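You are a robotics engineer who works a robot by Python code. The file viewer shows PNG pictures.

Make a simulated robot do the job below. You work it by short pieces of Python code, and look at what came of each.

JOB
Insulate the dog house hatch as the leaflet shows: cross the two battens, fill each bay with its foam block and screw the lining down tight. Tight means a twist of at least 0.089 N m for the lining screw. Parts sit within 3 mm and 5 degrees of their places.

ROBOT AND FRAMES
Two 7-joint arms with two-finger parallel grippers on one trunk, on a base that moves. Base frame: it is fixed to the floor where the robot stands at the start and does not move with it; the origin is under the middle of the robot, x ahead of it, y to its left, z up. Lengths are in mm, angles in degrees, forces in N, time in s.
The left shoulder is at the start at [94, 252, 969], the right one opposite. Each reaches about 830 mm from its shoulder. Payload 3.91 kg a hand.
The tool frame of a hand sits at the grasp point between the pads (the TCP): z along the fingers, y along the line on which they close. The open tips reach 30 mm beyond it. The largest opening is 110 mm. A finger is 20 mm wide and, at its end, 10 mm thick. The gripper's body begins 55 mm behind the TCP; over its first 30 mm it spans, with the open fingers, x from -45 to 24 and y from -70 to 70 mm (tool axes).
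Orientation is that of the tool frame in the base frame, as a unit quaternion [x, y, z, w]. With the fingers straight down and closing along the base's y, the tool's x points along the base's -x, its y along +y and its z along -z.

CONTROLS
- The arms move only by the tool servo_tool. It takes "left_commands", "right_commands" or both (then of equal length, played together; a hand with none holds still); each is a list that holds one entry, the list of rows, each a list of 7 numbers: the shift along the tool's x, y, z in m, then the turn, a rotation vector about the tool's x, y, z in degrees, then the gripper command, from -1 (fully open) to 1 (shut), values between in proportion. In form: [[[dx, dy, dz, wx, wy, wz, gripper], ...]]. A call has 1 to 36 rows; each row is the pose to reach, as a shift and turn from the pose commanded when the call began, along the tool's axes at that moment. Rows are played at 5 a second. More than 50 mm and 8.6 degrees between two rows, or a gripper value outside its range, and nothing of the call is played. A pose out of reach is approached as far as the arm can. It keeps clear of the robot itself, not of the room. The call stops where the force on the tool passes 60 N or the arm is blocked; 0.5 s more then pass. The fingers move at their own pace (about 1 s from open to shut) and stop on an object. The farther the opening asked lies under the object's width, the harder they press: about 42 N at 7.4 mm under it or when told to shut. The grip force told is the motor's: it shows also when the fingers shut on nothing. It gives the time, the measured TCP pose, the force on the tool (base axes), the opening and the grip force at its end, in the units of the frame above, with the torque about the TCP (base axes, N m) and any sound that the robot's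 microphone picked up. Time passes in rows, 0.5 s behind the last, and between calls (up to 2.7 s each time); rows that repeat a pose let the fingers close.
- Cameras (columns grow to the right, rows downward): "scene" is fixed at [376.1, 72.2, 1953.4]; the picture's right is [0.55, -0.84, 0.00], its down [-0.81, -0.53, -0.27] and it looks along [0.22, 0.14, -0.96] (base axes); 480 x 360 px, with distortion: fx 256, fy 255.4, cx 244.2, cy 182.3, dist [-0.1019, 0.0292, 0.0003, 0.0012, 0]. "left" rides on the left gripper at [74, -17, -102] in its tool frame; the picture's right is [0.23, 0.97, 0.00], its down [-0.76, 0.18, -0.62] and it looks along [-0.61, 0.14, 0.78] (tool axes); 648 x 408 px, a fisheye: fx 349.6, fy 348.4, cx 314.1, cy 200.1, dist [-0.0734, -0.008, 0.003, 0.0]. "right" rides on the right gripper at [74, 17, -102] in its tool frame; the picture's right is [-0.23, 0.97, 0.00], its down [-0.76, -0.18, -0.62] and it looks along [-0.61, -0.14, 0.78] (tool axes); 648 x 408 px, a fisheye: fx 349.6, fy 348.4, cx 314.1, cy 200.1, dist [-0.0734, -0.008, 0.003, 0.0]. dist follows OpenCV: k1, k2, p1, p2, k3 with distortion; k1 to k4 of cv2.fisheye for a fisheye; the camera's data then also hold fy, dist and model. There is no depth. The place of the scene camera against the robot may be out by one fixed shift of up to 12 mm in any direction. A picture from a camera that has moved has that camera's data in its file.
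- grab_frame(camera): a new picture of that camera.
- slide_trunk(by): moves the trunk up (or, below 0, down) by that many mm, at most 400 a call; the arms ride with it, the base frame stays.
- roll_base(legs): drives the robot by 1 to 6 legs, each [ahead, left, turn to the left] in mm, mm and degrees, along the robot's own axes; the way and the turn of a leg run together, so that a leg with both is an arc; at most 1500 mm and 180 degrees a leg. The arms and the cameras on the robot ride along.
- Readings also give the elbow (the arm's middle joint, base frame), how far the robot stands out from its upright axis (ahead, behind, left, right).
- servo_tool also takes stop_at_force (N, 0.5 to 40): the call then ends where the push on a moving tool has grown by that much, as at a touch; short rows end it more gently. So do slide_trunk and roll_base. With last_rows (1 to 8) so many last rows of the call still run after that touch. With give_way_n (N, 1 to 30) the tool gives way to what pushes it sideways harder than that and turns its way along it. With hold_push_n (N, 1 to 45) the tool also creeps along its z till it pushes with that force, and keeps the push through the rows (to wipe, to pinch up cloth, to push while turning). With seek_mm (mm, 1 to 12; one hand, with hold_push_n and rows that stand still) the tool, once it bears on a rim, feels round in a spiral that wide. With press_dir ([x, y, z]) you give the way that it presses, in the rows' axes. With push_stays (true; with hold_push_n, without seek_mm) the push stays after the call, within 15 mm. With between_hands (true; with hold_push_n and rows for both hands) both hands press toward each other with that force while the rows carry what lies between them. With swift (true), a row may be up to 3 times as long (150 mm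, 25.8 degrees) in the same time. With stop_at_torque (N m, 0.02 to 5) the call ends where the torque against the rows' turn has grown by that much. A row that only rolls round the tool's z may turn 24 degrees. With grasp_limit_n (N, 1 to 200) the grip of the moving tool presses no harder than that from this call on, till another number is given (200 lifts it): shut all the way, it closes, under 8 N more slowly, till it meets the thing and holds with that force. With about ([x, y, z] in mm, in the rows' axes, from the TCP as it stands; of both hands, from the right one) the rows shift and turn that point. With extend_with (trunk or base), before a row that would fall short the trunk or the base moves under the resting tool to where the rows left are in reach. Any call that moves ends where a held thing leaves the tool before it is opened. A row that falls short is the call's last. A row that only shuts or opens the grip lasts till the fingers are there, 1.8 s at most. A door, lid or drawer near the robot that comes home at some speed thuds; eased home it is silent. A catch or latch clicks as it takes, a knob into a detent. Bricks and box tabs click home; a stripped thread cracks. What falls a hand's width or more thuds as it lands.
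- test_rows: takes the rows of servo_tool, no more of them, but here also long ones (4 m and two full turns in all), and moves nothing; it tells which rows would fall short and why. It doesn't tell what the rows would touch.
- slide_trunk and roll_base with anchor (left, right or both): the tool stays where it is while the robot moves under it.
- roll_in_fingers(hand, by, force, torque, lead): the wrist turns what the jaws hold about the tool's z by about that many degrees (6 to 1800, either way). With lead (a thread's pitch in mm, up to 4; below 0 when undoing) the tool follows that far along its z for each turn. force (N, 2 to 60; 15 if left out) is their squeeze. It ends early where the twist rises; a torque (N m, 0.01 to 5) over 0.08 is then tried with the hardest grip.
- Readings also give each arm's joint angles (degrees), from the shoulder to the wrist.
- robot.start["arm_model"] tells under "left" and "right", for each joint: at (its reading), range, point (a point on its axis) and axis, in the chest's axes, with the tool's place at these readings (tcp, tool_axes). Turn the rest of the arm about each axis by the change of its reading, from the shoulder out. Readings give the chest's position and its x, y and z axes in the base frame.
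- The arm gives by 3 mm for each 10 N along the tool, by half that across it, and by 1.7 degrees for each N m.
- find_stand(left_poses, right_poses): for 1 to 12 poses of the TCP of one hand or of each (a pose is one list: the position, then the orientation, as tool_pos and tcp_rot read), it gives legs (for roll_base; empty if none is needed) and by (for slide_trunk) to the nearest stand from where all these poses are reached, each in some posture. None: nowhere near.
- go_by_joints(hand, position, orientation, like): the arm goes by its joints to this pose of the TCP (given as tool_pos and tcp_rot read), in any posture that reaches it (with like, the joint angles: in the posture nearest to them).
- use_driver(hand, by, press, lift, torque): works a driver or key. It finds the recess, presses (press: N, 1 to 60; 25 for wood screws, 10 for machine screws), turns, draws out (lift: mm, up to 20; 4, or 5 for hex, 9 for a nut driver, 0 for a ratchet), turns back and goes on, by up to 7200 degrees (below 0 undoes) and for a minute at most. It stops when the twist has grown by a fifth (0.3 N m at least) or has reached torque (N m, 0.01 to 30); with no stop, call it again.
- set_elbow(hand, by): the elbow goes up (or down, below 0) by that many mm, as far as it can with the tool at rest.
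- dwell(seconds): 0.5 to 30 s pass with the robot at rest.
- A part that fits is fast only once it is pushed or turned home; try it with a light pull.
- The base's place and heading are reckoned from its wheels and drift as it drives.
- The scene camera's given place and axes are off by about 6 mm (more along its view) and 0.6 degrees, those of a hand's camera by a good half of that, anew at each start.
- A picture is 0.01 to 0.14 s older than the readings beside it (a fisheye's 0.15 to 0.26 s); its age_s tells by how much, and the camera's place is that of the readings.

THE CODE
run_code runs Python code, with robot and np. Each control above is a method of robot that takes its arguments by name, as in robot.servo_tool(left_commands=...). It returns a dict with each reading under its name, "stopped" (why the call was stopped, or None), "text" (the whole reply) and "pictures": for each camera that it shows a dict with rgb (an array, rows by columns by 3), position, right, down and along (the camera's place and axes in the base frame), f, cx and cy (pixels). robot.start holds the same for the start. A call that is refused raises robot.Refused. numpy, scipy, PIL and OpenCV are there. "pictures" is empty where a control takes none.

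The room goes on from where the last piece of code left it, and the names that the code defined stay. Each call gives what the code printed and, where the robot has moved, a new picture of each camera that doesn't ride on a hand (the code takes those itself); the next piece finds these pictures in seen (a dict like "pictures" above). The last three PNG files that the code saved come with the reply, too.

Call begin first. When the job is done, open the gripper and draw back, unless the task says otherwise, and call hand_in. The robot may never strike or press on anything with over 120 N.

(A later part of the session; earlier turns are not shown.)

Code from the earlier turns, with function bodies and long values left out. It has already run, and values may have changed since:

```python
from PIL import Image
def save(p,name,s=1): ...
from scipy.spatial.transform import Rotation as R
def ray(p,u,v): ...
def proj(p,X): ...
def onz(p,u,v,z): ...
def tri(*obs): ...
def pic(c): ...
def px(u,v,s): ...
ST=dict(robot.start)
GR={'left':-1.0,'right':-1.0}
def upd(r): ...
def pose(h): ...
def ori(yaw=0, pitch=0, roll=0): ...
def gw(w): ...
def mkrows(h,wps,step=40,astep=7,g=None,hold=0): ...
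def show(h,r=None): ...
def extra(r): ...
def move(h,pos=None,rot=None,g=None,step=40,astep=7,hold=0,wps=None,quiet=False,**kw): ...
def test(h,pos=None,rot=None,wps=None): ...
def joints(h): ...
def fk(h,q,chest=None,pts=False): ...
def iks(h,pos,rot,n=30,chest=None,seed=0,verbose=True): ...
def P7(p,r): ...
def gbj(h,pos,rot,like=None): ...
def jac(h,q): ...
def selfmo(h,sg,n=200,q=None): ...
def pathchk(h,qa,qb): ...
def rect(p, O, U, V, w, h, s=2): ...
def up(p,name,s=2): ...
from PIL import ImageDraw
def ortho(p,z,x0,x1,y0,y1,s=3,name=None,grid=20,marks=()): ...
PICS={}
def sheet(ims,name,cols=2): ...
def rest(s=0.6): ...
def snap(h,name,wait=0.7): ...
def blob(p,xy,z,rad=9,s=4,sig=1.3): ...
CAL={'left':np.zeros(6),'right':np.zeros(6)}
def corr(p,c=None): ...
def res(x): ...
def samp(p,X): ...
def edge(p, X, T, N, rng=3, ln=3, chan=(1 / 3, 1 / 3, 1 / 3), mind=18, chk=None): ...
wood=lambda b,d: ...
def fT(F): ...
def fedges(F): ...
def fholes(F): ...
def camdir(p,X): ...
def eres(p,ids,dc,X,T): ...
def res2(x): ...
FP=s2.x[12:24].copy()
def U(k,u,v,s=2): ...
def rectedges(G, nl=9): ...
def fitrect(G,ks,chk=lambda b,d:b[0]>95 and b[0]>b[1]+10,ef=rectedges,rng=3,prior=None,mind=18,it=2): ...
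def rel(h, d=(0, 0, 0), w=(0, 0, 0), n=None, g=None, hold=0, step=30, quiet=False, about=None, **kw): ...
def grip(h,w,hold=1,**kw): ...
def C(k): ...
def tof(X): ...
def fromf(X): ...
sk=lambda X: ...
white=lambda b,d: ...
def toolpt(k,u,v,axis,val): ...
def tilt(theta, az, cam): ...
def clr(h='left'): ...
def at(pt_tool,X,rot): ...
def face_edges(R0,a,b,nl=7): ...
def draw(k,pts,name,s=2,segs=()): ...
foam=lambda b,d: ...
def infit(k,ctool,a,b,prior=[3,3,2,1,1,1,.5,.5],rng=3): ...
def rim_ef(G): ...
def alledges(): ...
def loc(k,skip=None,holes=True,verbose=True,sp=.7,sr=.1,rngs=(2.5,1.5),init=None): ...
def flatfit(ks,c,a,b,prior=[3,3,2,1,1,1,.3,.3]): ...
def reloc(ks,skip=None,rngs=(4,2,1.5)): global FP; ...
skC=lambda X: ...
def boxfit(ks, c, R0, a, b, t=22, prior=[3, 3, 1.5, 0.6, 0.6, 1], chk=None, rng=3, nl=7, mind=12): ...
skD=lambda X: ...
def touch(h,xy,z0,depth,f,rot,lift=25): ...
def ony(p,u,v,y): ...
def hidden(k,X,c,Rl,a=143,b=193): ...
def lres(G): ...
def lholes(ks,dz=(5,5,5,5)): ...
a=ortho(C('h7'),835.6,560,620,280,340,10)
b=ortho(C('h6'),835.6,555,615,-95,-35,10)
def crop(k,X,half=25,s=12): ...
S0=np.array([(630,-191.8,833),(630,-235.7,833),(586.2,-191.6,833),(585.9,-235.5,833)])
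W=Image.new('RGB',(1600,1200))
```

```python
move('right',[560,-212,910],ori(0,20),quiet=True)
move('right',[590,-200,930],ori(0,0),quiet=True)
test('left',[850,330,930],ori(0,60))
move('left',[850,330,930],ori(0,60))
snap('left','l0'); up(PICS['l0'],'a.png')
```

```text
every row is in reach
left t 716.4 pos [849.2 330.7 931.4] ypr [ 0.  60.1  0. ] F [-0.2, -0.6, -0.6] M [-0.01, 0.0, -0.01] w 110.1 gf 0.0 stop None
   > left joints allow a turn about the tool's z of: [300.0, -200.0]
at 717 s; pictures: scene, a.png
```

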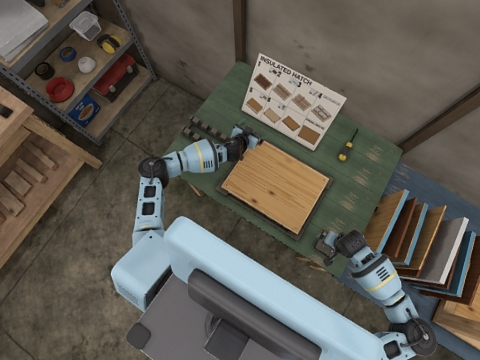

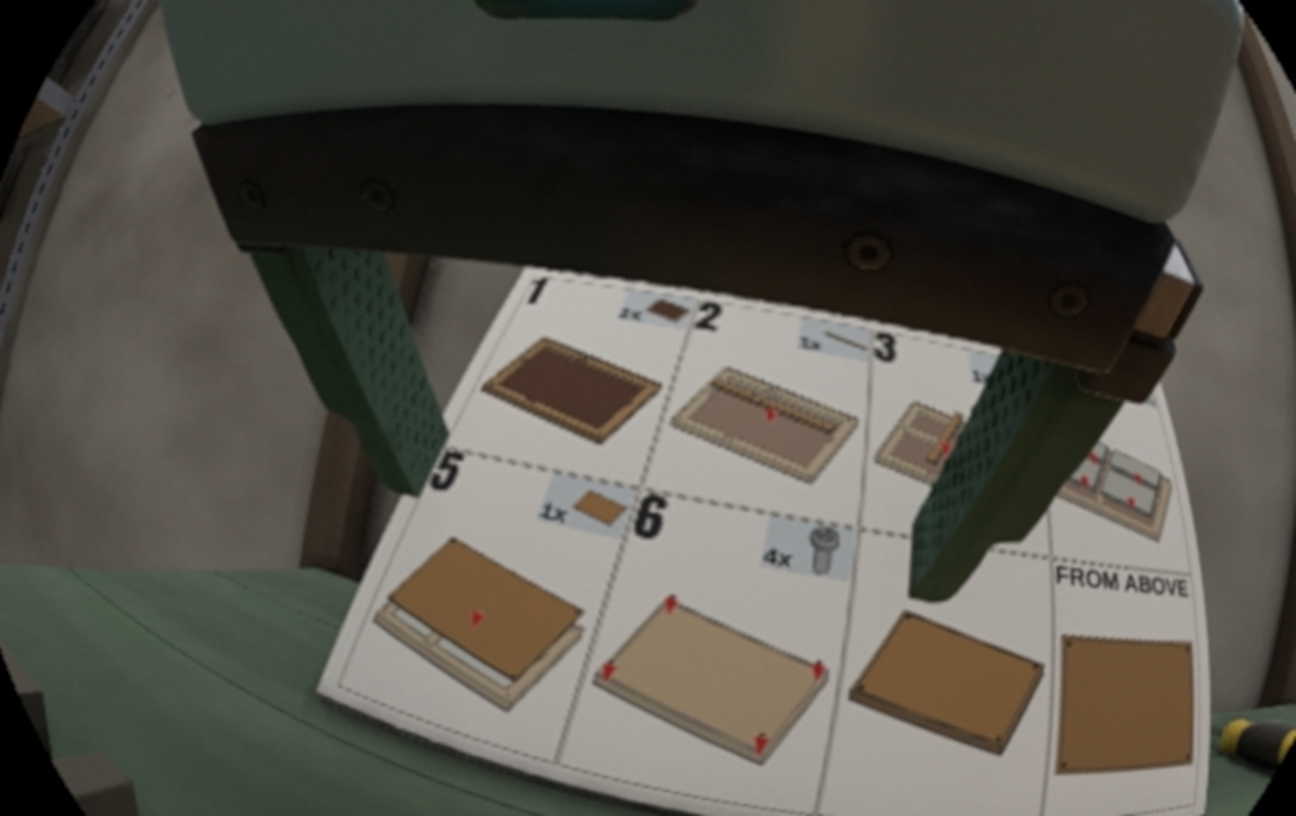

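```python
move('left',[640,320,1000],ori(0,0),quiet=True)
def CU(k,X,cu,cv,half=20,s=10):
    p=C(k);u,v=proj(p,np.array(X,float));u=int(round(u));v=int(round(v))
    return (p,u+half-1-((cu+.5)/s-.5),v+half-1-((cv+.5)/s-.5))
ob={'s0':[(153,118),(156,121),(152,113),(159,119)],'s1':[(156,153),(174,156),(165,180),(176,172)],'s2':[(158,150),(163,154),(147,132),(146,129)]}
for j in range(4):
    print(j,tri(*[CU(k,S0[j],*ob[k][j]) for k in ob]),[np.round(onz(*CU(k,S0[j],*ob[k][j]),833.5),1) for k in ('s0','s1')])
print(ST['chest'] if 'chest' in ST else [k for k in ST.keys()])
```

```text
0 (array([ 632. , -190.2,  836. ]), [1.2, 1.0, 0.2]) [array([ 635.5, -190.3,  833.5]), array([ 632.4, -190.3,  833.5])]
1 (array([ 631.7, -234.3,  836.2]), [1.1, 1.0, 0.2]) [array([ 635.3, -235. ,  833.5]), array([ 632.3, -235.3,  833.5])]
2 (array([ 587.5, -190.1,  836.5]), [1.5, 1.4, 0.3]) [array([ 590.9, -190.1,  833.5]), array([ 587.1, -190.3,  833.5])]
3 (array([ 587.5, -233.9,  836.6]), [1.3, 1.2, 0.3]) [array([ 590.6, -234.9,  833.5]), array([ 587.3, -234.8,  833.5])]
['stopped', 'text', 't', 'left_tool_pos', 'left_tcp_rot', 'left_wrist_force', 'left_moment', 'left_width', 'left_finger_force', 'left_joint angles', 'left_elbow', 'right_tool_pos', 'right_tcp_rot', 'right_wrist_force', 'right_moment', 'right_width', 'right_finger_force', 'right_joint angles', 'right_elbow', 'trunk travel left (down, up)', 'robot x, y, heading', 'stands out', 'chest position', 'chest axes', 'pictures', 'arm_model', "right joints allow a turn about the tool's z of", "left joints allow a turn about the tool's z of", 'left_mean force', 'right_mean force', 'stopped in row 19 (right hand)', 'stopped in row 29 (right hand)', 'stopped in row 2 (left hand)', 'stopped in row 3 (left hand)', 'stopped in row 15 (left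 hand)', 'stopped in row 14 (left hand)', 'stopped in row 13 (left hand)', 'stopped in row 12 (left hand)', 'stopped in row 9 (left hand)', 'stopped in row 6 (left hand)']
at 719 s; pictures: scene
```

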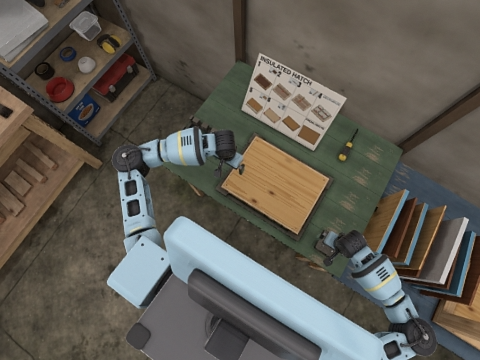

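```python
move('right',[609,-212,900],ori(0,0),g=1,hold=2,quiet=True)
def touch2(h,xy,z0,depth,f,rot,lift=15):
    move(h,[xy[0],xy[1],z0],rot,quiet=True,step=15,hold=1)
    z1=pose(h)[0][2]
    rel(h,(0,0,-depth),n=int(depth*2),stop_at_force=f,quiet=True);zs=pose(h)[0][2];st=bool(ST['stopped']);rest(.5)
    print('touch',np.round(xy[:2]),'from',z1,'z',zs,pose(h)[0][2],ST[h+'_mean force'],st,(ST['stopped'] or '')[:20])
    rel(h,(0,0,lift),n=1,quiet=True);print('   up',pose(h)[0][2]-lift)
touch2('right',[609.5,-212],860,12,2,ori(0,0),lift=25)
move('right',[587.3,-190.2,880],ori(0,0),quiet=True)
touch2('right',[587.3,-190.2],872,12,1.5,ori(0,0),lift=12)
grip('right',24)
snap('right','s3'); up(PICS['s3'],'a.png')
```

```text
touch [ 610. -212.] from 858.2 z 854.4 854.5 [0.08, 0.38, 0.09] True 
   up 853.8
touch [ 587. -190.] from 872.5 z 866.7 866.7 [-0.18, 0.04, 0.06] True 
   up 867.5
right t 731.8 pos [ 586.8 -189.2  879.8] ypr [ 0.1 -0.  -0.2] F [-0.2, -0.7, 0.2] M [0.06, -0.02, -0.01] w 24.2 gf 0.0 stop None
   > left_mean force: [0.23, 0.12, 0.17]
   > right_mean force: [0.25, 0.05, -0.02]
at 733 s; pictures: scene, a.png
```

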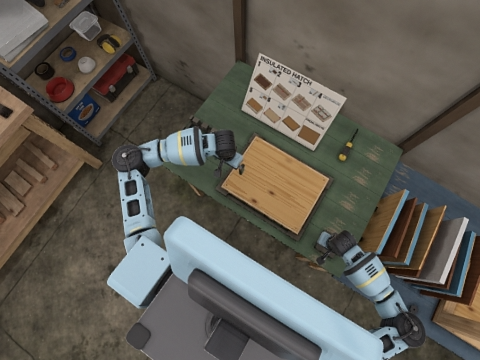

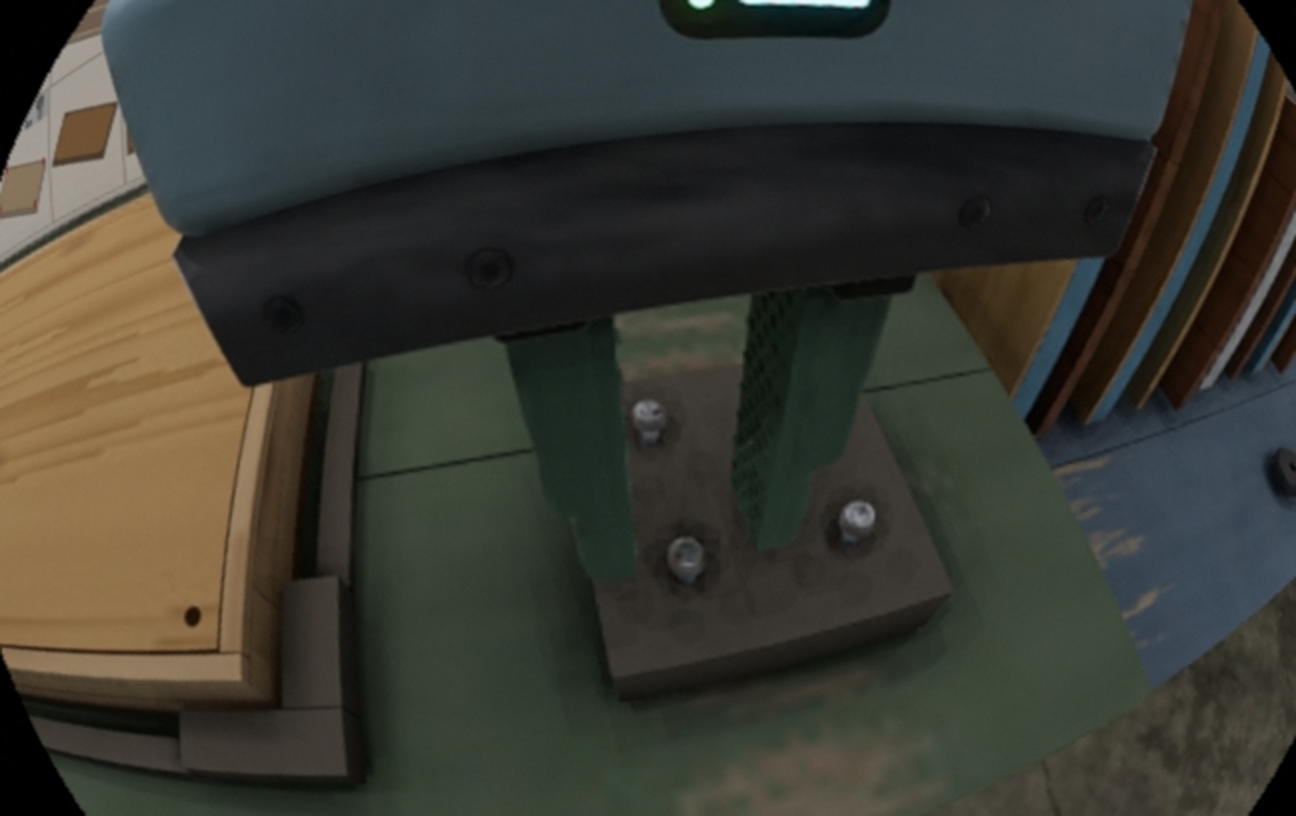

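```python
print(CAL)
rel('right',(0,0,-16),n=4,hold=1)
snap('right','s4')
def T2W(k,t):
    P=PICS[k];return P['tp']+P['tr'].apply(np.array(t,float))
def ring(c,r,ax=(0,0,1),n=40):
    ax=np.array(ax,float);ax/=np.linalg.norm(ax);a=np.cross(ax,[0,1,0.01]);a/=np.linalg.norm(a);b=np.cross(ax,a)
    t=np.linspace(0,2*np.pi,n);return np.array(c)+r*(np.cos(t)[:,None]*a+np.sin(t)[:,None]*b)
def ovl(k,X,curves=(),half=30,s=10,gain=1.5):
    p=C(k);u,v=proj(p,np.array(X,float));u=int(round(u));v=int(round(v))
    im=np.clip(p['rgb'].astype(float)*gain,0,255).astype(np.uint8)
    I=Image.fromarray(im).crop((u-half,v-half,u+half,v+half)).rotate(180).resize((2*half*s,2*half*s),Image.BICUBIC);d=ImageDraw.Draw(I)
    for cv in curves:
        for q in cv:
            a,b=proj(p,q);x=(u+half-1-a+.5)*s-.5;y=(v+half-1-b+.5)*s-.5;d.rectangle([x-.5,y-.5,x+.5,y+.5],fill=(255,255,0))
    return I
def screwcurves(k,top,L=12):
    top=np.array(top,float)
    return [[T2W(k,q) for q in ring(top+[0,0,dz],r)] for dz,r in((0.8,4.3),(4.3,4.3),(4.3+L,2.1))]
W=Image.new('RGB',(1200,600))
W.paste(ovl('s3',T2W('s3',[0,0,44]),screwcurves('s3',[0,0,42],8.7)),(0,0));W.paste(ovl('s4',T2W('s4',[0,0,28]),screwcurves('s4',[0,0,26],8.7)),(600,0));W.save('a.png')
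```

```text
{'left': array([-0.66, -0.75, -1.06, -0.18,  0.06,  0.04]), 'right': array([ 3.95,  0.8 , -0.36, -0.59,  0.4 , -0.06])}
right t 733.8 pos [ 586.7 -190.4  862.6] ypr [ 0.1 -0.  -0.2] F [0.1, -0.1, -0.2] M [-0.04, 0.02, 0.0] w 24.2 gf 0.0 stop None
at 735 s; pictures: scene, a.png
```

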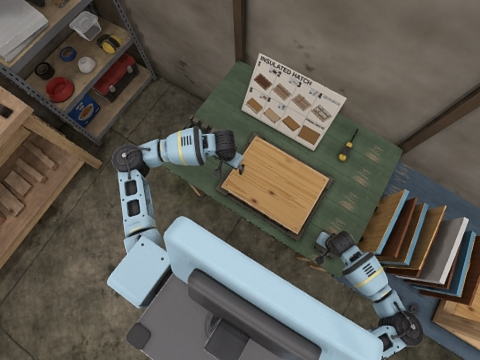

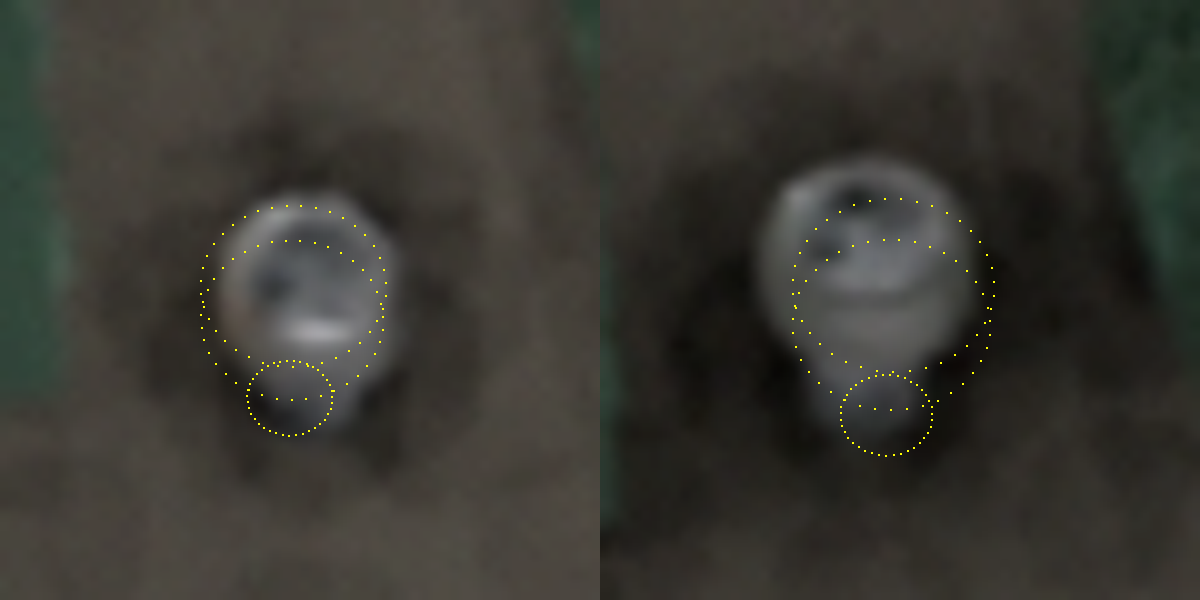

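```python
TC={}
for h in ['left','right']:
    Ps=[];Rs=[]
    for k,p in PICS.items():
        if p.get('hand')==h and 'tp' in p:
            M=np.array([p['right'],p['down'],p['along']]).T
            Ps.append(p['tr'].inv().apply(p['position']-p['tp']));Rs.append(p['tr'].inv()*R.from_matrix(M))
    Ps=np.array(Ps);Rm=R.concatenate(Rs).mean();dr=np.array([(Rm.inv()*r).as_rotvec(degrees=True) for r in Rs])
    print(h,len(Ps),Ps.mean(0),np.median(Ps,0),Ps.std(0),dr.std(0));print(np.round(Ps[-6:],2))
    TC[h]=(np.median(Ps,0),Rm)
print(PICS['s4'].keys(),PICS['s4']['position'],PICS['s4']['right'])
for i in range(3):
    r=robot.grab_frame(camera='right');print(r['pictures']['right']['position'],r.get('right_tool_pos'))
```

```text
left 47 [  73.83  -17.45 -101.22] [  73.83  -17.4  -101.2 ] [0.82 1.01 0.76] [0.09 0.08 0.07]
[[  73.83  -18.4  -101.1 ]
 [  73.53  -16.65  -99.59]
 [  72.8   -18.25 -101.27]
 [  73.09  -18.81 -101.42]
 [  73.99  -17.57 -101.02]
 [  74.67  -17.07 -101.17]]
right 43 [  73.92   17.12 -102.07] [  74.07   17.16 -102.07] [0.86 0.71 0.91] [0.08 0.09 0.08]
[[  73.87   17.62 -100.89]
 [  72.16   18.14 -103.14]
 [  74.9    17.66 -103.21]
 [  73.66   16.62 -101.93]
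 [  74.07   15.65 -100.46]
 [  72.27   17.14 -102.07]]
dict_keys(['position', 'right', 'down', 'along', 'f', 'cx', 'cy', 'fy', 'dist', 'model', 'age_s', 'rgb', 'hand', 'tp', 'tr', 'w']) [ 514.4 -173.   964.7] [ 0.22  0.97 -0.  ]
[ 514.4 -173.   964.7] None
[ 514.4 -173.   964.7] None
[ 514.4 -173.   964.7] None
at 735 s; pictures: none, as the robot has not moved
```

```python
NOM={'left':np.array([74,-17,-102.]),'right':np.array([74,17,-102.])}
TC['left']=(np.array([73.9,-17.3,-101.5]),TC['left'][1]);TC['right']=(NOM['right'],TC['right'][1])
def CT(k):
    p=dict(PICS[k]);h=p['hand'];p['position']=TC[h][0];p['right'],p['down'],p['along']=TC[h][1].as_matrix().T
    return corr(p,CAL[h])
def snap(h,name,wait=0.7):
    if wait: rest(wait)
    p=pic(h);p['hand']=h;p['tp'],p['tr']=pose(h);p['w']=ST[h+'_width']
    M=R.from_matrix(np.array([p['right'],p['down'],p['along']]).T)
    r2=M*TC[h][1].inv();tr=R.concatenate([p['tr'],r2]).mean();t2=np.array(p['position'])-r2.apply(TC[h][0])
    p['tp']=(p['tp']+t2)/2;p['tr']=tr;p['position']=p['tp']+tr.apply(TC[h][0]);p['right'],p['down'],p['along']=(tr*TC[h][1]).as_matrix().T
    PICS[name]=p;return p
def ovl(p,X,curves=(),half=30,s=10,gain=1.5):
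    u,v=proj(p,np.array(X,float));u=int(round(u));v=int(round(v))
    im=np.clip(p['rgb'].astype(float)*gain,0,255).astype(np.uint8)
    I=Image.fromarray(im).crop((u-half,v-half,u+half,v+half)).rotate(180).resize((2*half*s,2*half*s),Image.BICUBIC);d=ImageDraw.Draw(I)
    for cv in curves:
        for q in cv:
            a,b=proj(p,q);x=(u+half-1-a+.5)*s-.5;y=(v+half-1-b+.5)*s-.5;d.rectangle([x-.5,y-.5,x+.5,y+.5],fill=(255,255,0))
    return I
def scv(top,L=12,sg=1):
    top=np.array(top,float)
    return [ring(top+[0,0,sg*dz],r) for dz,r in((0.8,4.3),(4.3,4.3),(4.3+L,2.1))]
def row(ims,name):
    W=Image.new('RGB',(sum(i.width for i in ims),max(i.height for i in ims)));x=0
    for i in ims: W.paste(i,(x,0));x+=i.width
    W.save(name)
row([ovl(CT('s3'),[0,0,44],scv([0,0,42],8.7)),ovl(CT('s4'),[0,0,28],scv([0,0,26],8.7))],'a.png')
```

```text
at 735 s; pictures: a.png
```

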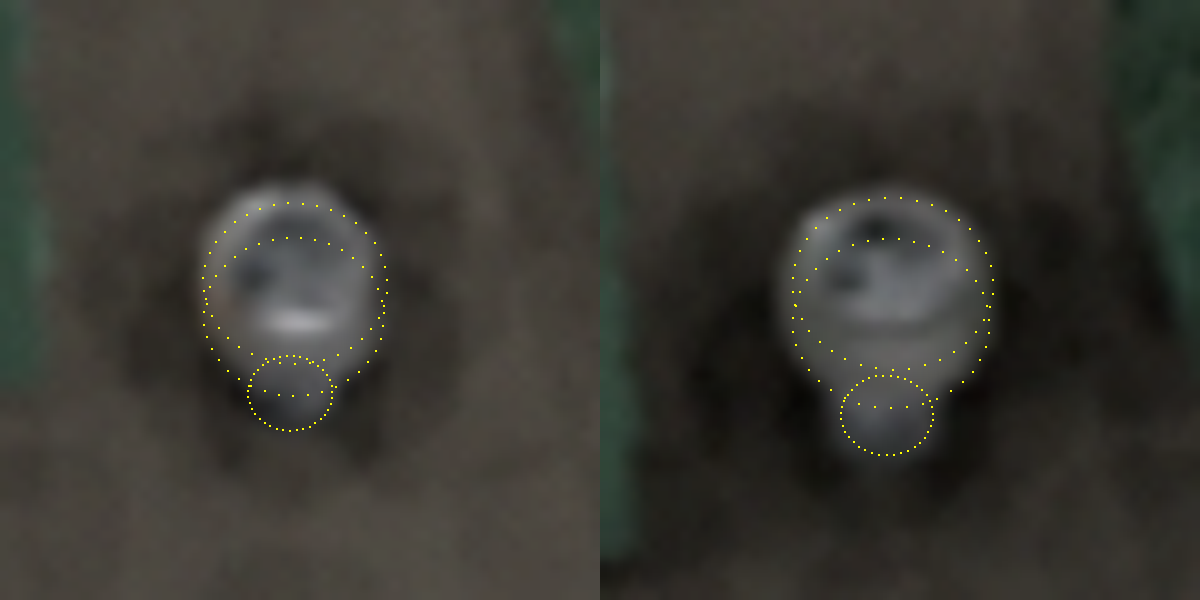

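```python
rel('right',(.5,.2,0),hold=1,quiet=True)
rel('right',g=1,hold=3,grasp_limit_n=20); 
snap('right','s5')
rel('right',(0,0,8),n=4); rel('right',(0,0,30),n=3)
snap('right','s6')
row([ovl(CT('s5'),[0,0,32],scv([0,0,26],8.7),40,8),ovl(CT('s6'),[0,0,32],scv([0,0,26],12),40,8)],'a.png');up(PICS['s6'],'b.png')
```

```text
right t 737.0 pos [ 588.4 -190.1  863.2] ypr [ 0.1 -0.  -0.2] F [0.6, -0.1, -0.3] M [0.02, -0.01, -0.03] w 8.0 gf 28.6 stop None
   > left_mean force: [-0.08, 0.15, -0.07]
   > right_mean force: [0.08, 0.05, 0.08]
right t 738.9 pos [ 588.7 -190.2  871. ] ypr [ 0.1 -0.  -0.2] F [0.0, -0.4, 0.1] M [-0.01, 0.04, 0.0] w 8.0 gf 29.0 stop None
right t 739.9 pos [ 587.5 -190.4  900.5] ypr [ 0.1 -0.  -0.2] F [-0.2, 0.9, -0.5] M [0.05, 0.0, 0.02] w 8.0 gf 28.4 stop None
at 741 s; pictures: scene, a.png, b.png
```

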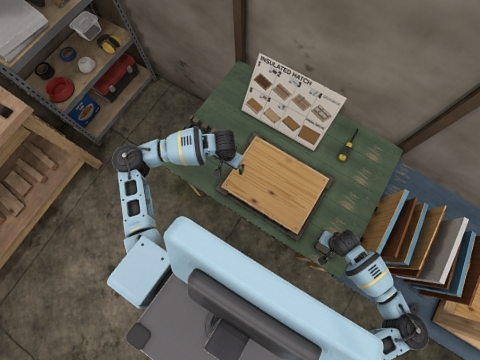

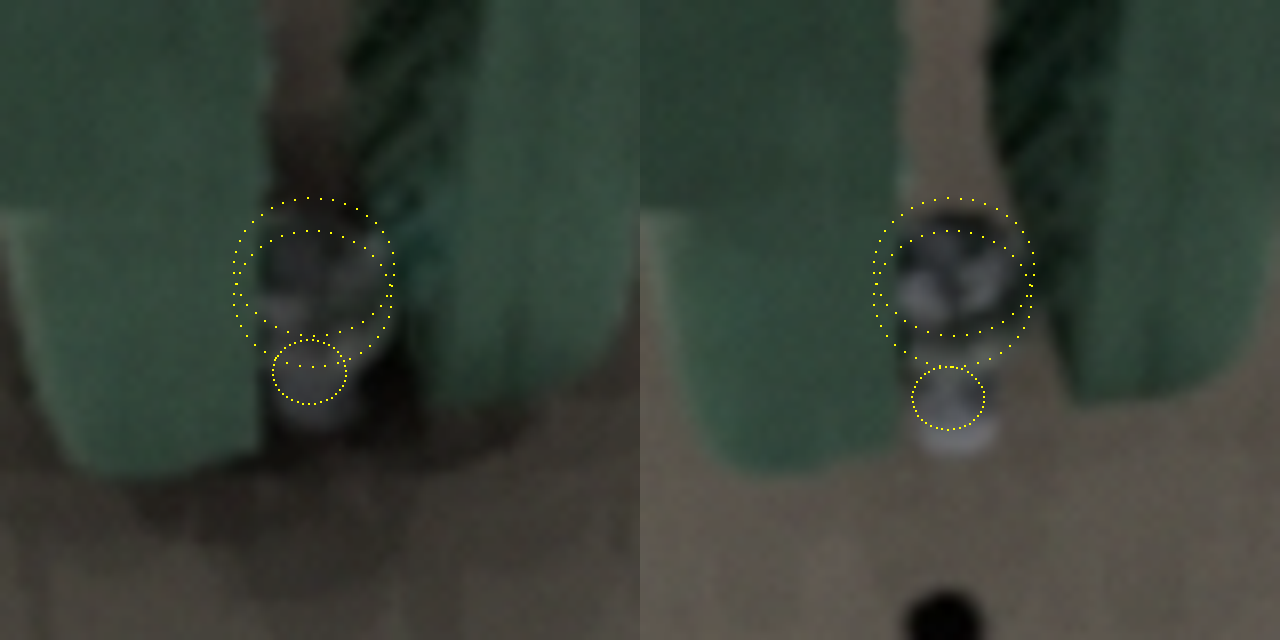

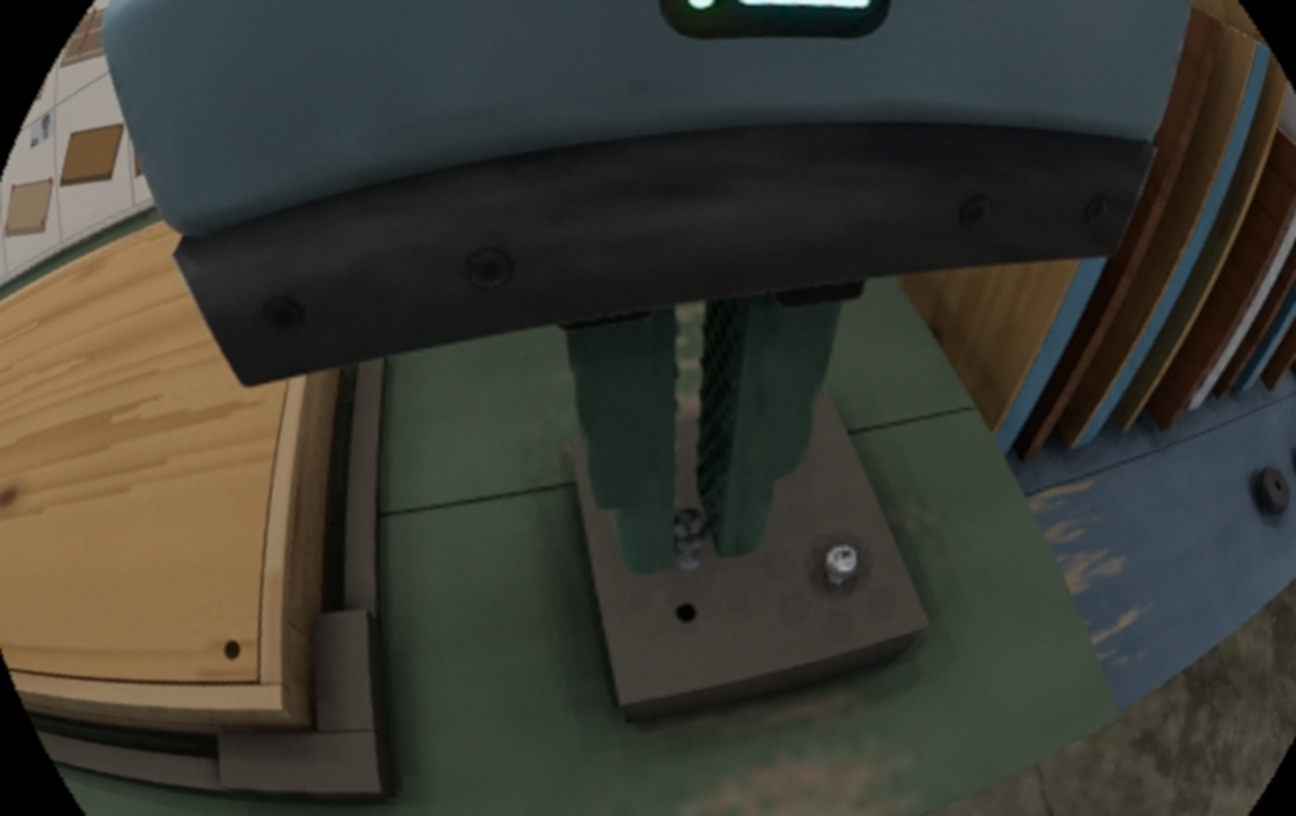

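```python
H=fholes(FP)
move('right',[H[1][0],H[1][1],905],ori(0,0),step=30,quiet=True)
move('right',[H[1][0],H[1][1],886],ori(0,0),step=10,hold=1)
move('left',[620,150,960],ori(-90,30),quiet=True)
test('left',[604,20,885],ori(-90,50))
move('left',[604,20,885],ori(-90,50),step=25);joints('left')
snap('left','t0');snap('right','t1',0)
up(PICS['t0'],'a.png');up(PICS['t1'],'b.png')
```

```text
right t 742.7 pos [587.2 -54.6 886. ] ypr [-0.5 -0.   0.6] F [0.0, -0.5, 0.6] M [-0.02, 0.03, -0.01] w 8.0 gf 28.2 stop None
   > right joints allow a turn about the tool's z of: [110.0, -250.0]
every row is in reach
left t 747.6 pos [604.6  20.3 885.4] ypr [-90.1  50.    0.2] F [-0.6, 0.1, 0.7] M [0.02, -0.01, -0.02] w 110.1 gf 0.1 stop None
   > left joints allow a turn about the tool's z of: [130.0, -210.0]
left [67.1, 32.3, -80.2, 98.2, 87.6, -40.5, -40.3] elbow [457.0, 429.2, 1056.7] chest [192.7, 25.5, 1237.1] trunk [-485.0, 29.0] base [182.1, 25.4, -0.4]
at 748 s; pictures: scene, a.png, b.png
```

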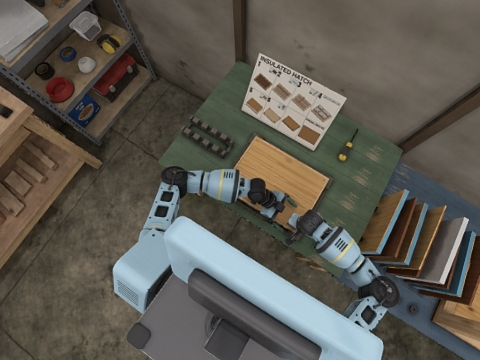

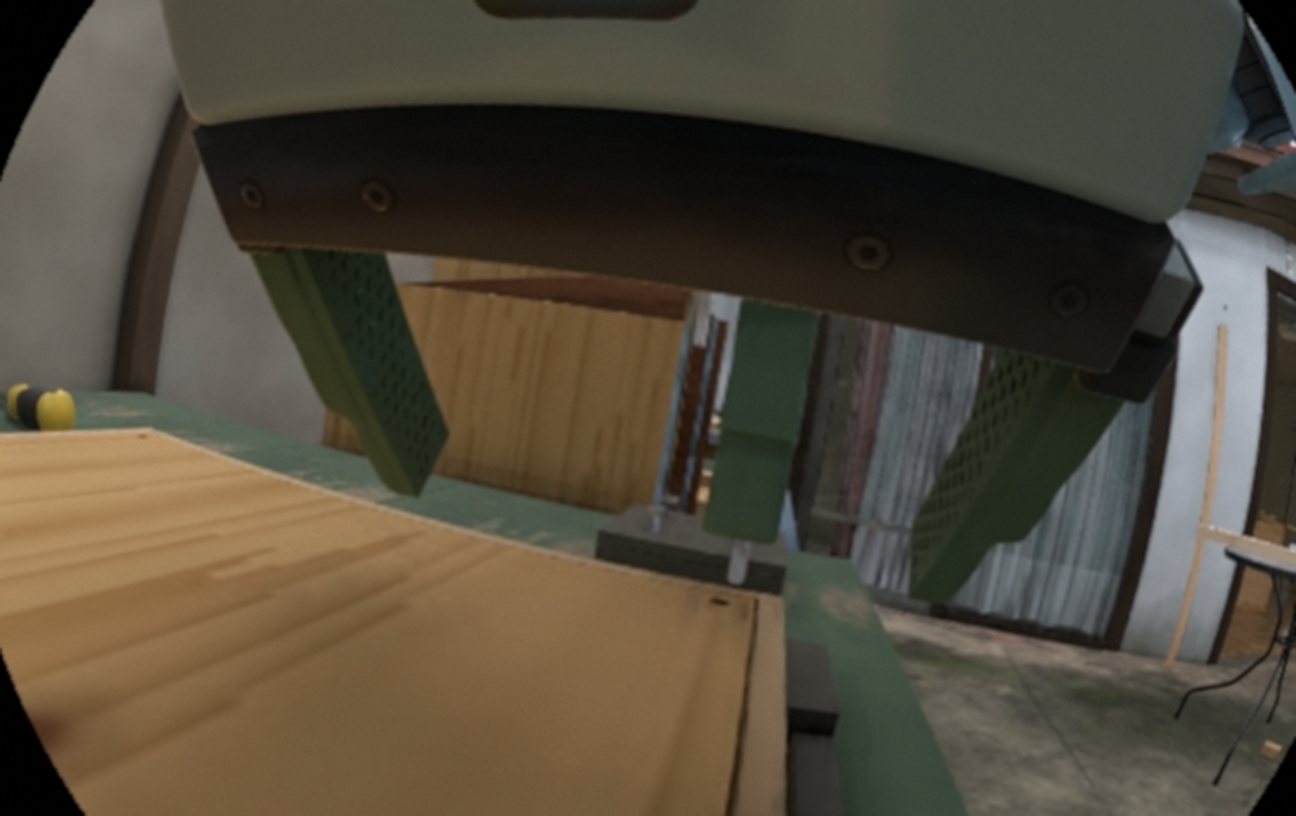

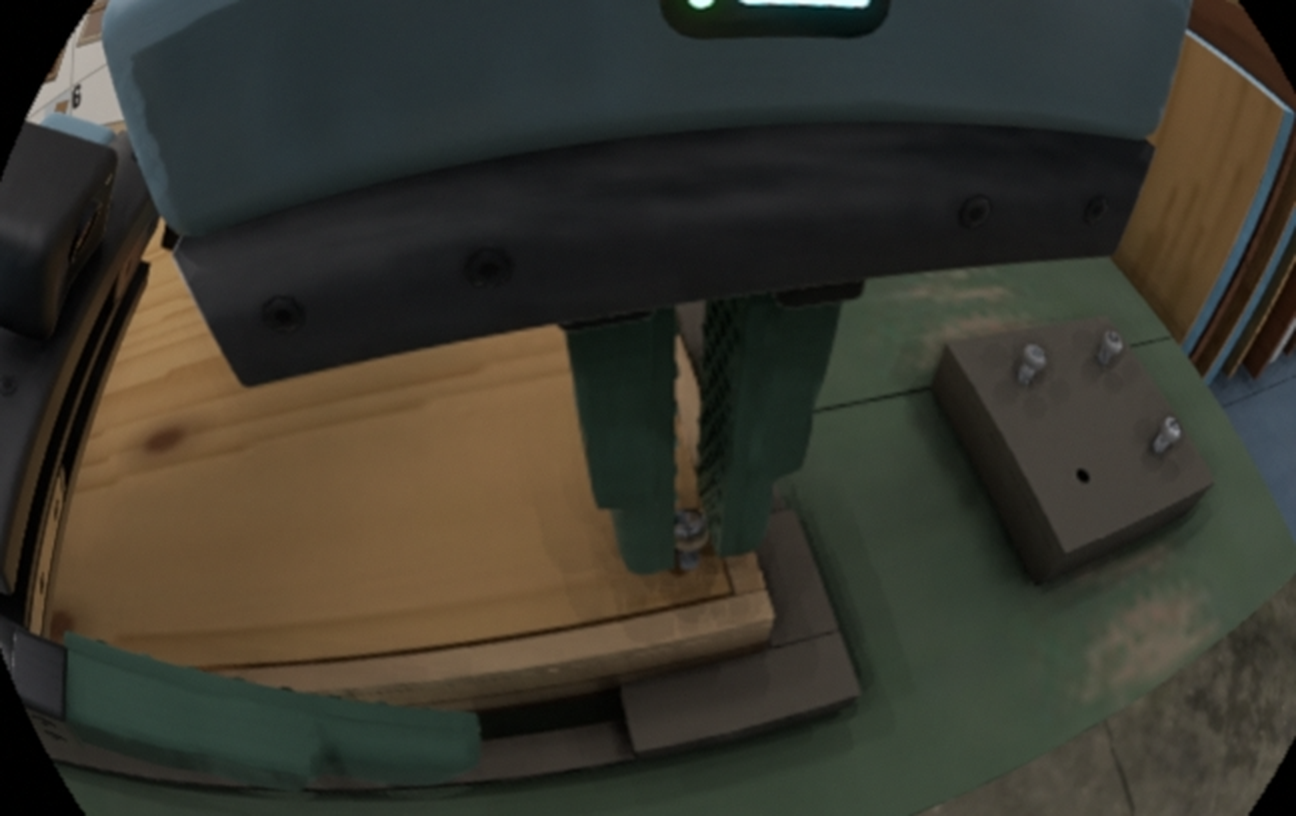

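```python
loc('t0',rngs=(4,2.5,1.5));loc('t1',rngs=(4,2.5,1.5))
def side(k,y,x0,x1,z0,z1,s=14,marks=(),gain=1.4):
    # plane y=const seen from +y: x falls to the right
    im=rect(C(k),[x1,y,z1],[-1,0,0],[0,0,-1],x1-x0,z1-z0,s);I=Image.fromarray(np.clip(im*gain,0,255).astype(np.uint8));d=ImageDraw.Draw(I)
    for x in range(int(np.ceil(x0/5)*5),int(x1),5): u=(x1-x)*s;d.line([u,0,u,8],fill=(255,255,0));d.text((u-9,10),str(x),fill=(255,255,0))
    for z in range(int(np.ceil(z0/5)*5),int(z1),5): v=(z1-z)*s;d.line([0,v,8,v],fill=(255,255,0));d.text((10,v-5),str(z),fill=(255,255,0))
    for m in marks:
        u,v=(x1-m[0])*s,(z1-m[2])*s;d.line([u-6,v,u+6,v],fill=(0,255,255));d.line([u,v-6,u,v+6],fill=(0,255,255))
    return I
h1=H[1]+[0,0,5]
tp,tr=PICS['t1']['tp'],PICS['t1']['tr']
print(tp,h1)
row([side('t0',h1[1],565,610,828,872,14,[h1,tp+tr.apply([0,0,30]),tp+tr.apply([0,0,42.3])]),ovl(C('t1'),h1,[ring(h1,3.2)],40,8)],'a.png')
ortho(C('t1'),835.6,560,620,-90,-30,10,'b.png',grid=10,marks=[h1,fromf([-150,-200,5]),fromf([-142,-192,5])])
```

```text
t0 fix [-2.14  0.4   0.05 -0.01 -0.04  0.05] n 15 0 med 0.09
t1 fix [-1.22 -2.04 -0.32  0.04 -0.02 -0.11] n 4 0 med 0.13
[587.74 -55.52 886.7 ] [587.4  -54.14 835.6 ]
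at 748 s; pictures: a.png, b.png
```

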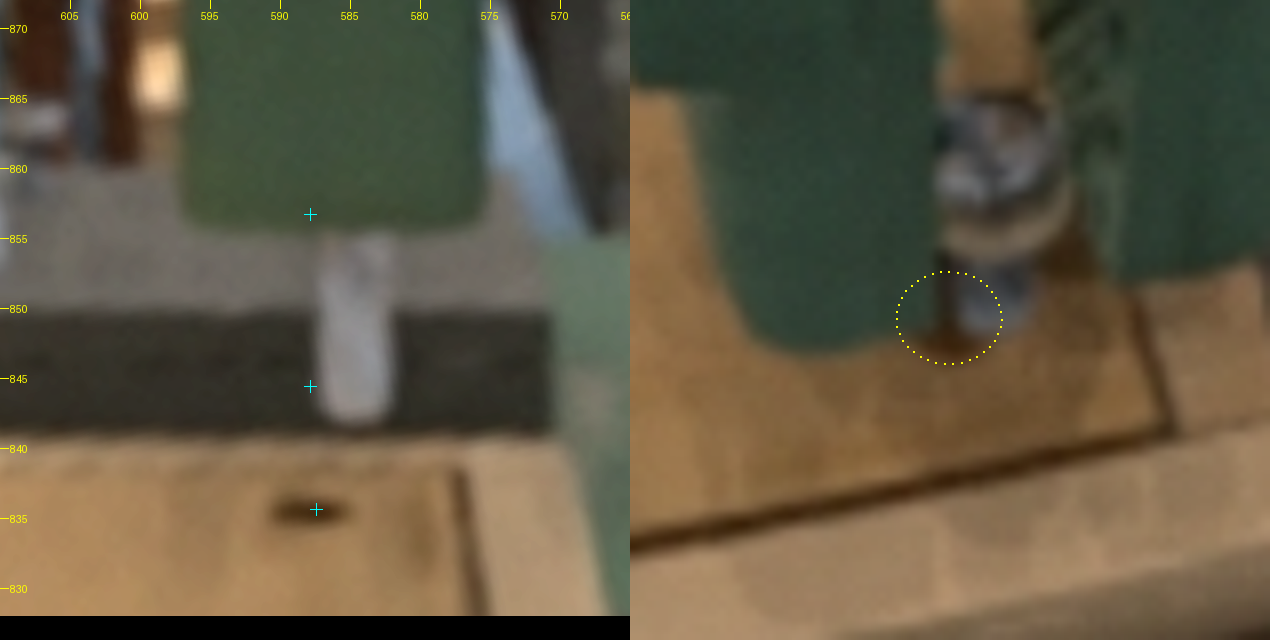

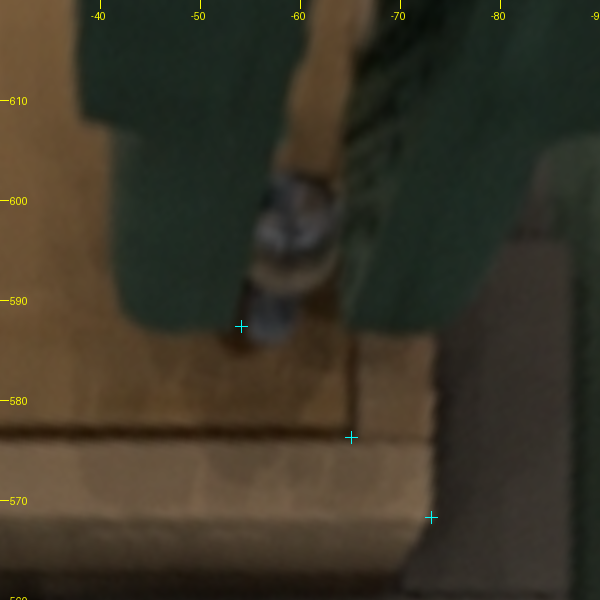

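```python
rel('right',(3.3,2.1,-4.5),n=3,hold=1)
def look2(ky,kx,hl,init=True):
    snap('left',ky);snap('right',kx,0)
    loc(ky,rngs=(4,2.5,1.5));loc(kx,rngs=(4,2.5,1.5))
    row([side(ky,hl[1],hl[0]-22,hl[0]+22,828,872,14,[hl]),ovl(C(kx),hl,[ring(hl,3.2)],40,8)],'a.png')
look2('t2','t3',h1)
```

```text
right t 749.1 pos [590.9 -52.7 880.5] ypr [-0.5 -0.   0.5] F [-0.1, 0.6, -0.3] M [0.01, 0.02, 0.01] w 8.0 gf 28.5 stop None
t2 fix [-2.19  0.34  0.02 -0.01 -0.04  0.06] n 14 0 med 0.07
t3 fix [-1.21 -1.08 -0.31  0.03 -0.02 -0.08] n 5 0 med 0.11
at 750 s; pictures: scene, a.png
```

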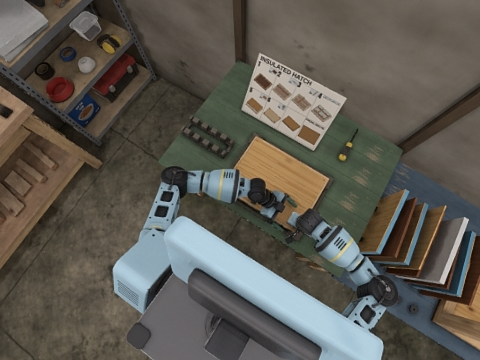

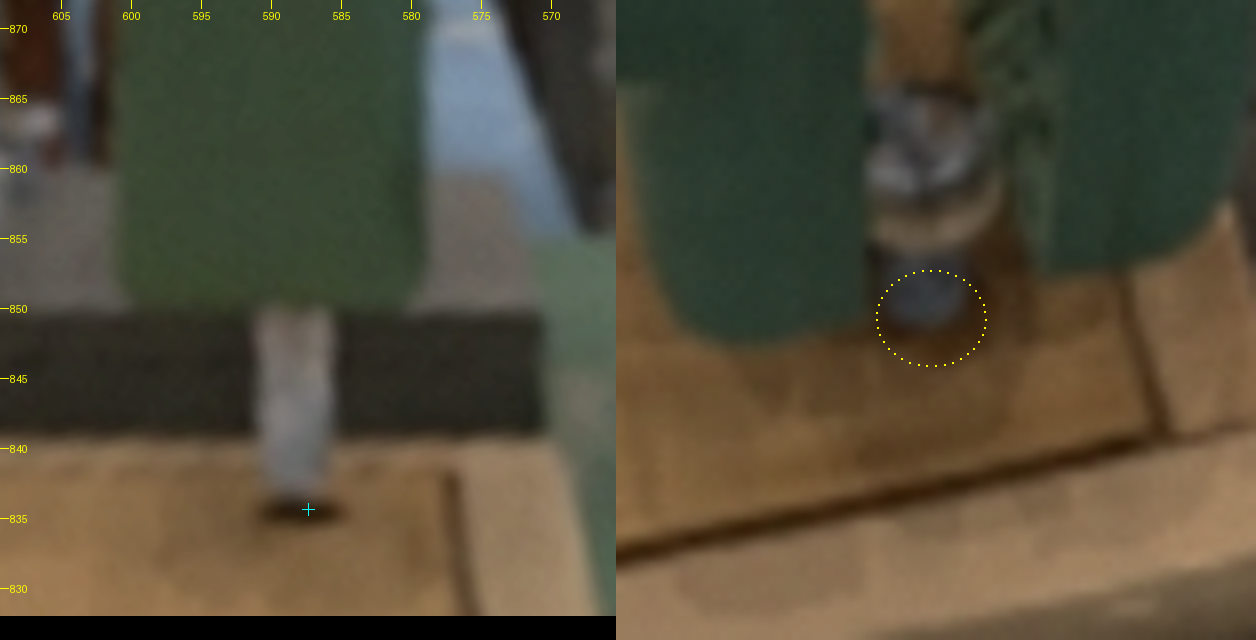

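```python
rel('right',(-.5,-.3,0),n=1,hold=1,quiet=True)
rel('right',(0,0,-11),n=16,stop_at_force=2.5);rest(.5);print(ST['right_mean force'])
look2('t2','t3',h1)
```

```text
right t 754.0 pos [590.4 -52.4 871.9] ypr [-0.2 -0.   0.6] F [0.3, -1.8, 0.0] M [-0.01, 0.06, 0.01] w 8.0 gf 28.5 stop stopped in row 16 (right hand): the force on the tool changed by as much as was asked; the commanded pose now lies on the row's line, as far along as the tool got
   > stopped in row 16 (right hand): the force on the tool changed by as much as was asked; the commanded pose now lies on the row's line, as far along as the tool got
[-0.67, -1.17, -0.05]
t2 fix [-2.28  0.35  0.43 -0.04 -0.03  0.02] n 13 0 med 0.11
t3 fix [-2.74 -1.8  -0.33  0.03 -0.03 -0.06] n 3 0 med 0.15
at 755 s; pictures: scene, a.png
```

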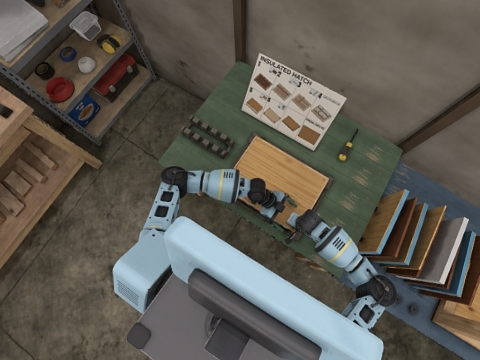

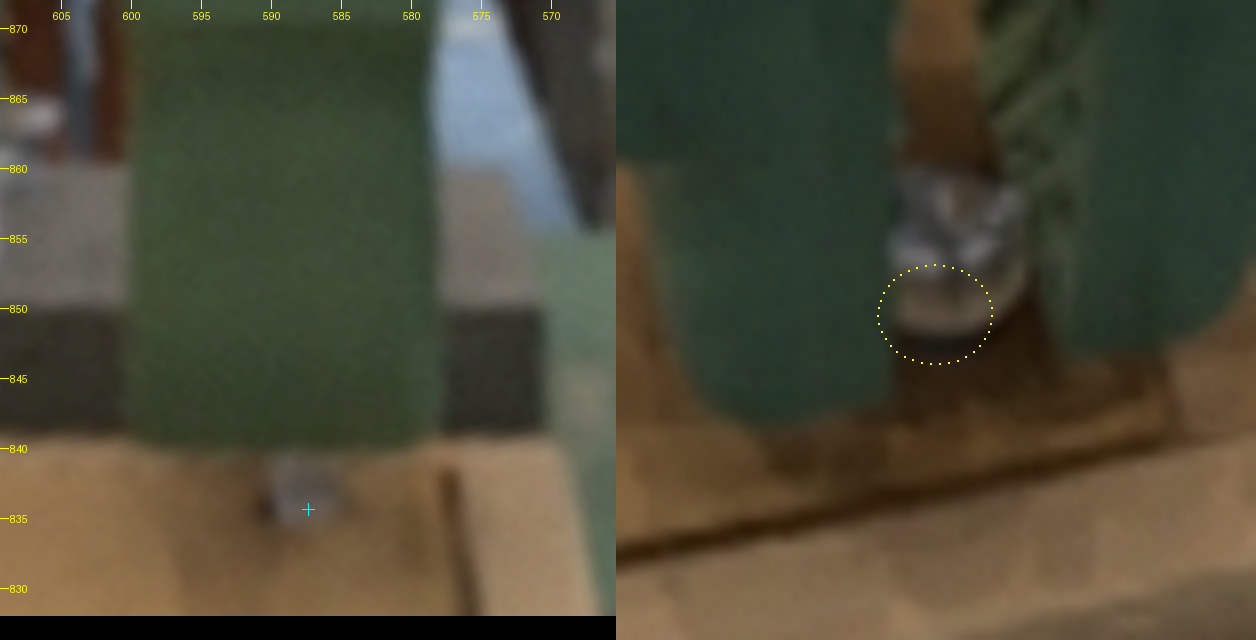

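```python
rel('left',(0,45,0),quiet=True)
rel('right',(-.2,-.4,0),n=1,hold=2);print(ST['right_mean force'])
def twist(h,deg,ax=(0,0,0),lead=0,per=20,hold=1,**kw):
    n=int(np.ceil(abs(deg)/per))
    if any(ax): n=int(np.ceil(abs(deg)/8));kw['about']=[float(a) for a in ax]
    rows=[[0,0,lead*deg*i/n/360/1000,0,0,deg*i/n,GR[h]] for i in range(1,n+1)];rows+=[rows[-1]]*hold
    r=upd(robot.servo_tool(**{h+'_commands':[rows]},**kw));show(h)
    for l in r['text'].split('\n'):
        if not any(l.startswith(k+':') for k in robot.start.keys()) and not l.startswith('left' if h=='right' else 'right'): print('   >',l)
twist('right',-180,ax=(1.4,0,0),hold_push_n=3,hold=2)
twist('right',270,ax=(1.4,0,0),hold_push_n=3,hold=2,stop_at_torque=.1)
```

```text
right t 756.6 pos [590.5 -52.4 871.9] ypr [-0.2 -0.   0.5] F [-0.4, -0.1, -0.1] M [-0.05, 0.02, -0.01] w 8.0 gf 28.3 stop None
   > left_mean force: [0.36, 0.12, -0.06]
   > right_mean force: [-0.68, -1.36, 0.04]
[-0.68, -1.36, 0.04]
right t 761.8 pos [586.6 -53.  869.6] ypr [179.9  -0.2  -0.5] F [0.1, -0.1, 1.0] M [0.0, -0.05, 0.03] w 8.1 gf 28.2 stop None
   > right_mean force: [-0.11, -1.15, 2.91]
   > right joints allow a turn about the tool's z of: [300.0, -70.0]
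right t 769.2 pos [588.1 -55.  867.5] ypr [-90.2  -0.5  -0. ] F [0.3, -0.5, 3.3] M [0.01, 0.0, -0.03] w 8.0 gf 27.9 stop None
   > right_mean force: [-0.39, -1.1, 2.59]
   > right joints allow a turn about the tool's z of: [30.0, -340.0]
at 769 s; pictures: scene
```

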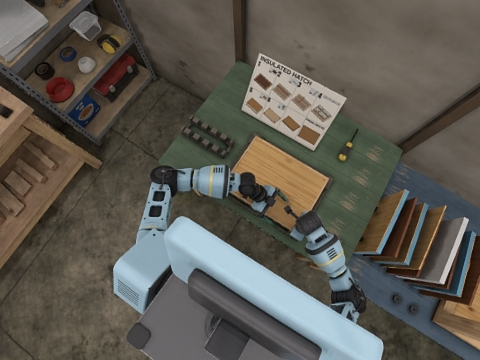

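```python
look2('t4','t5',h1)
row([side('t4',h1[1],565,610,828,872,14,[h1]),ovl(CT('t5'),[0,0,32],scv([1.4,0,26],14),40,8)],'a.png');up(PICS['t5'],'b.png');up(PICS['t4'],'c.png')
```

```text
t4 fix [-2.52 -0.17  0.19 -0.04  0.09 -0.03] n 12 0 med 0.13
t5 fix [-1.43  1.06 -0.04 -0.02 -0.02  0.01] n 9 0 med 0.04
at 770 s; pictures: scene, a.png, b.png, c.png
```

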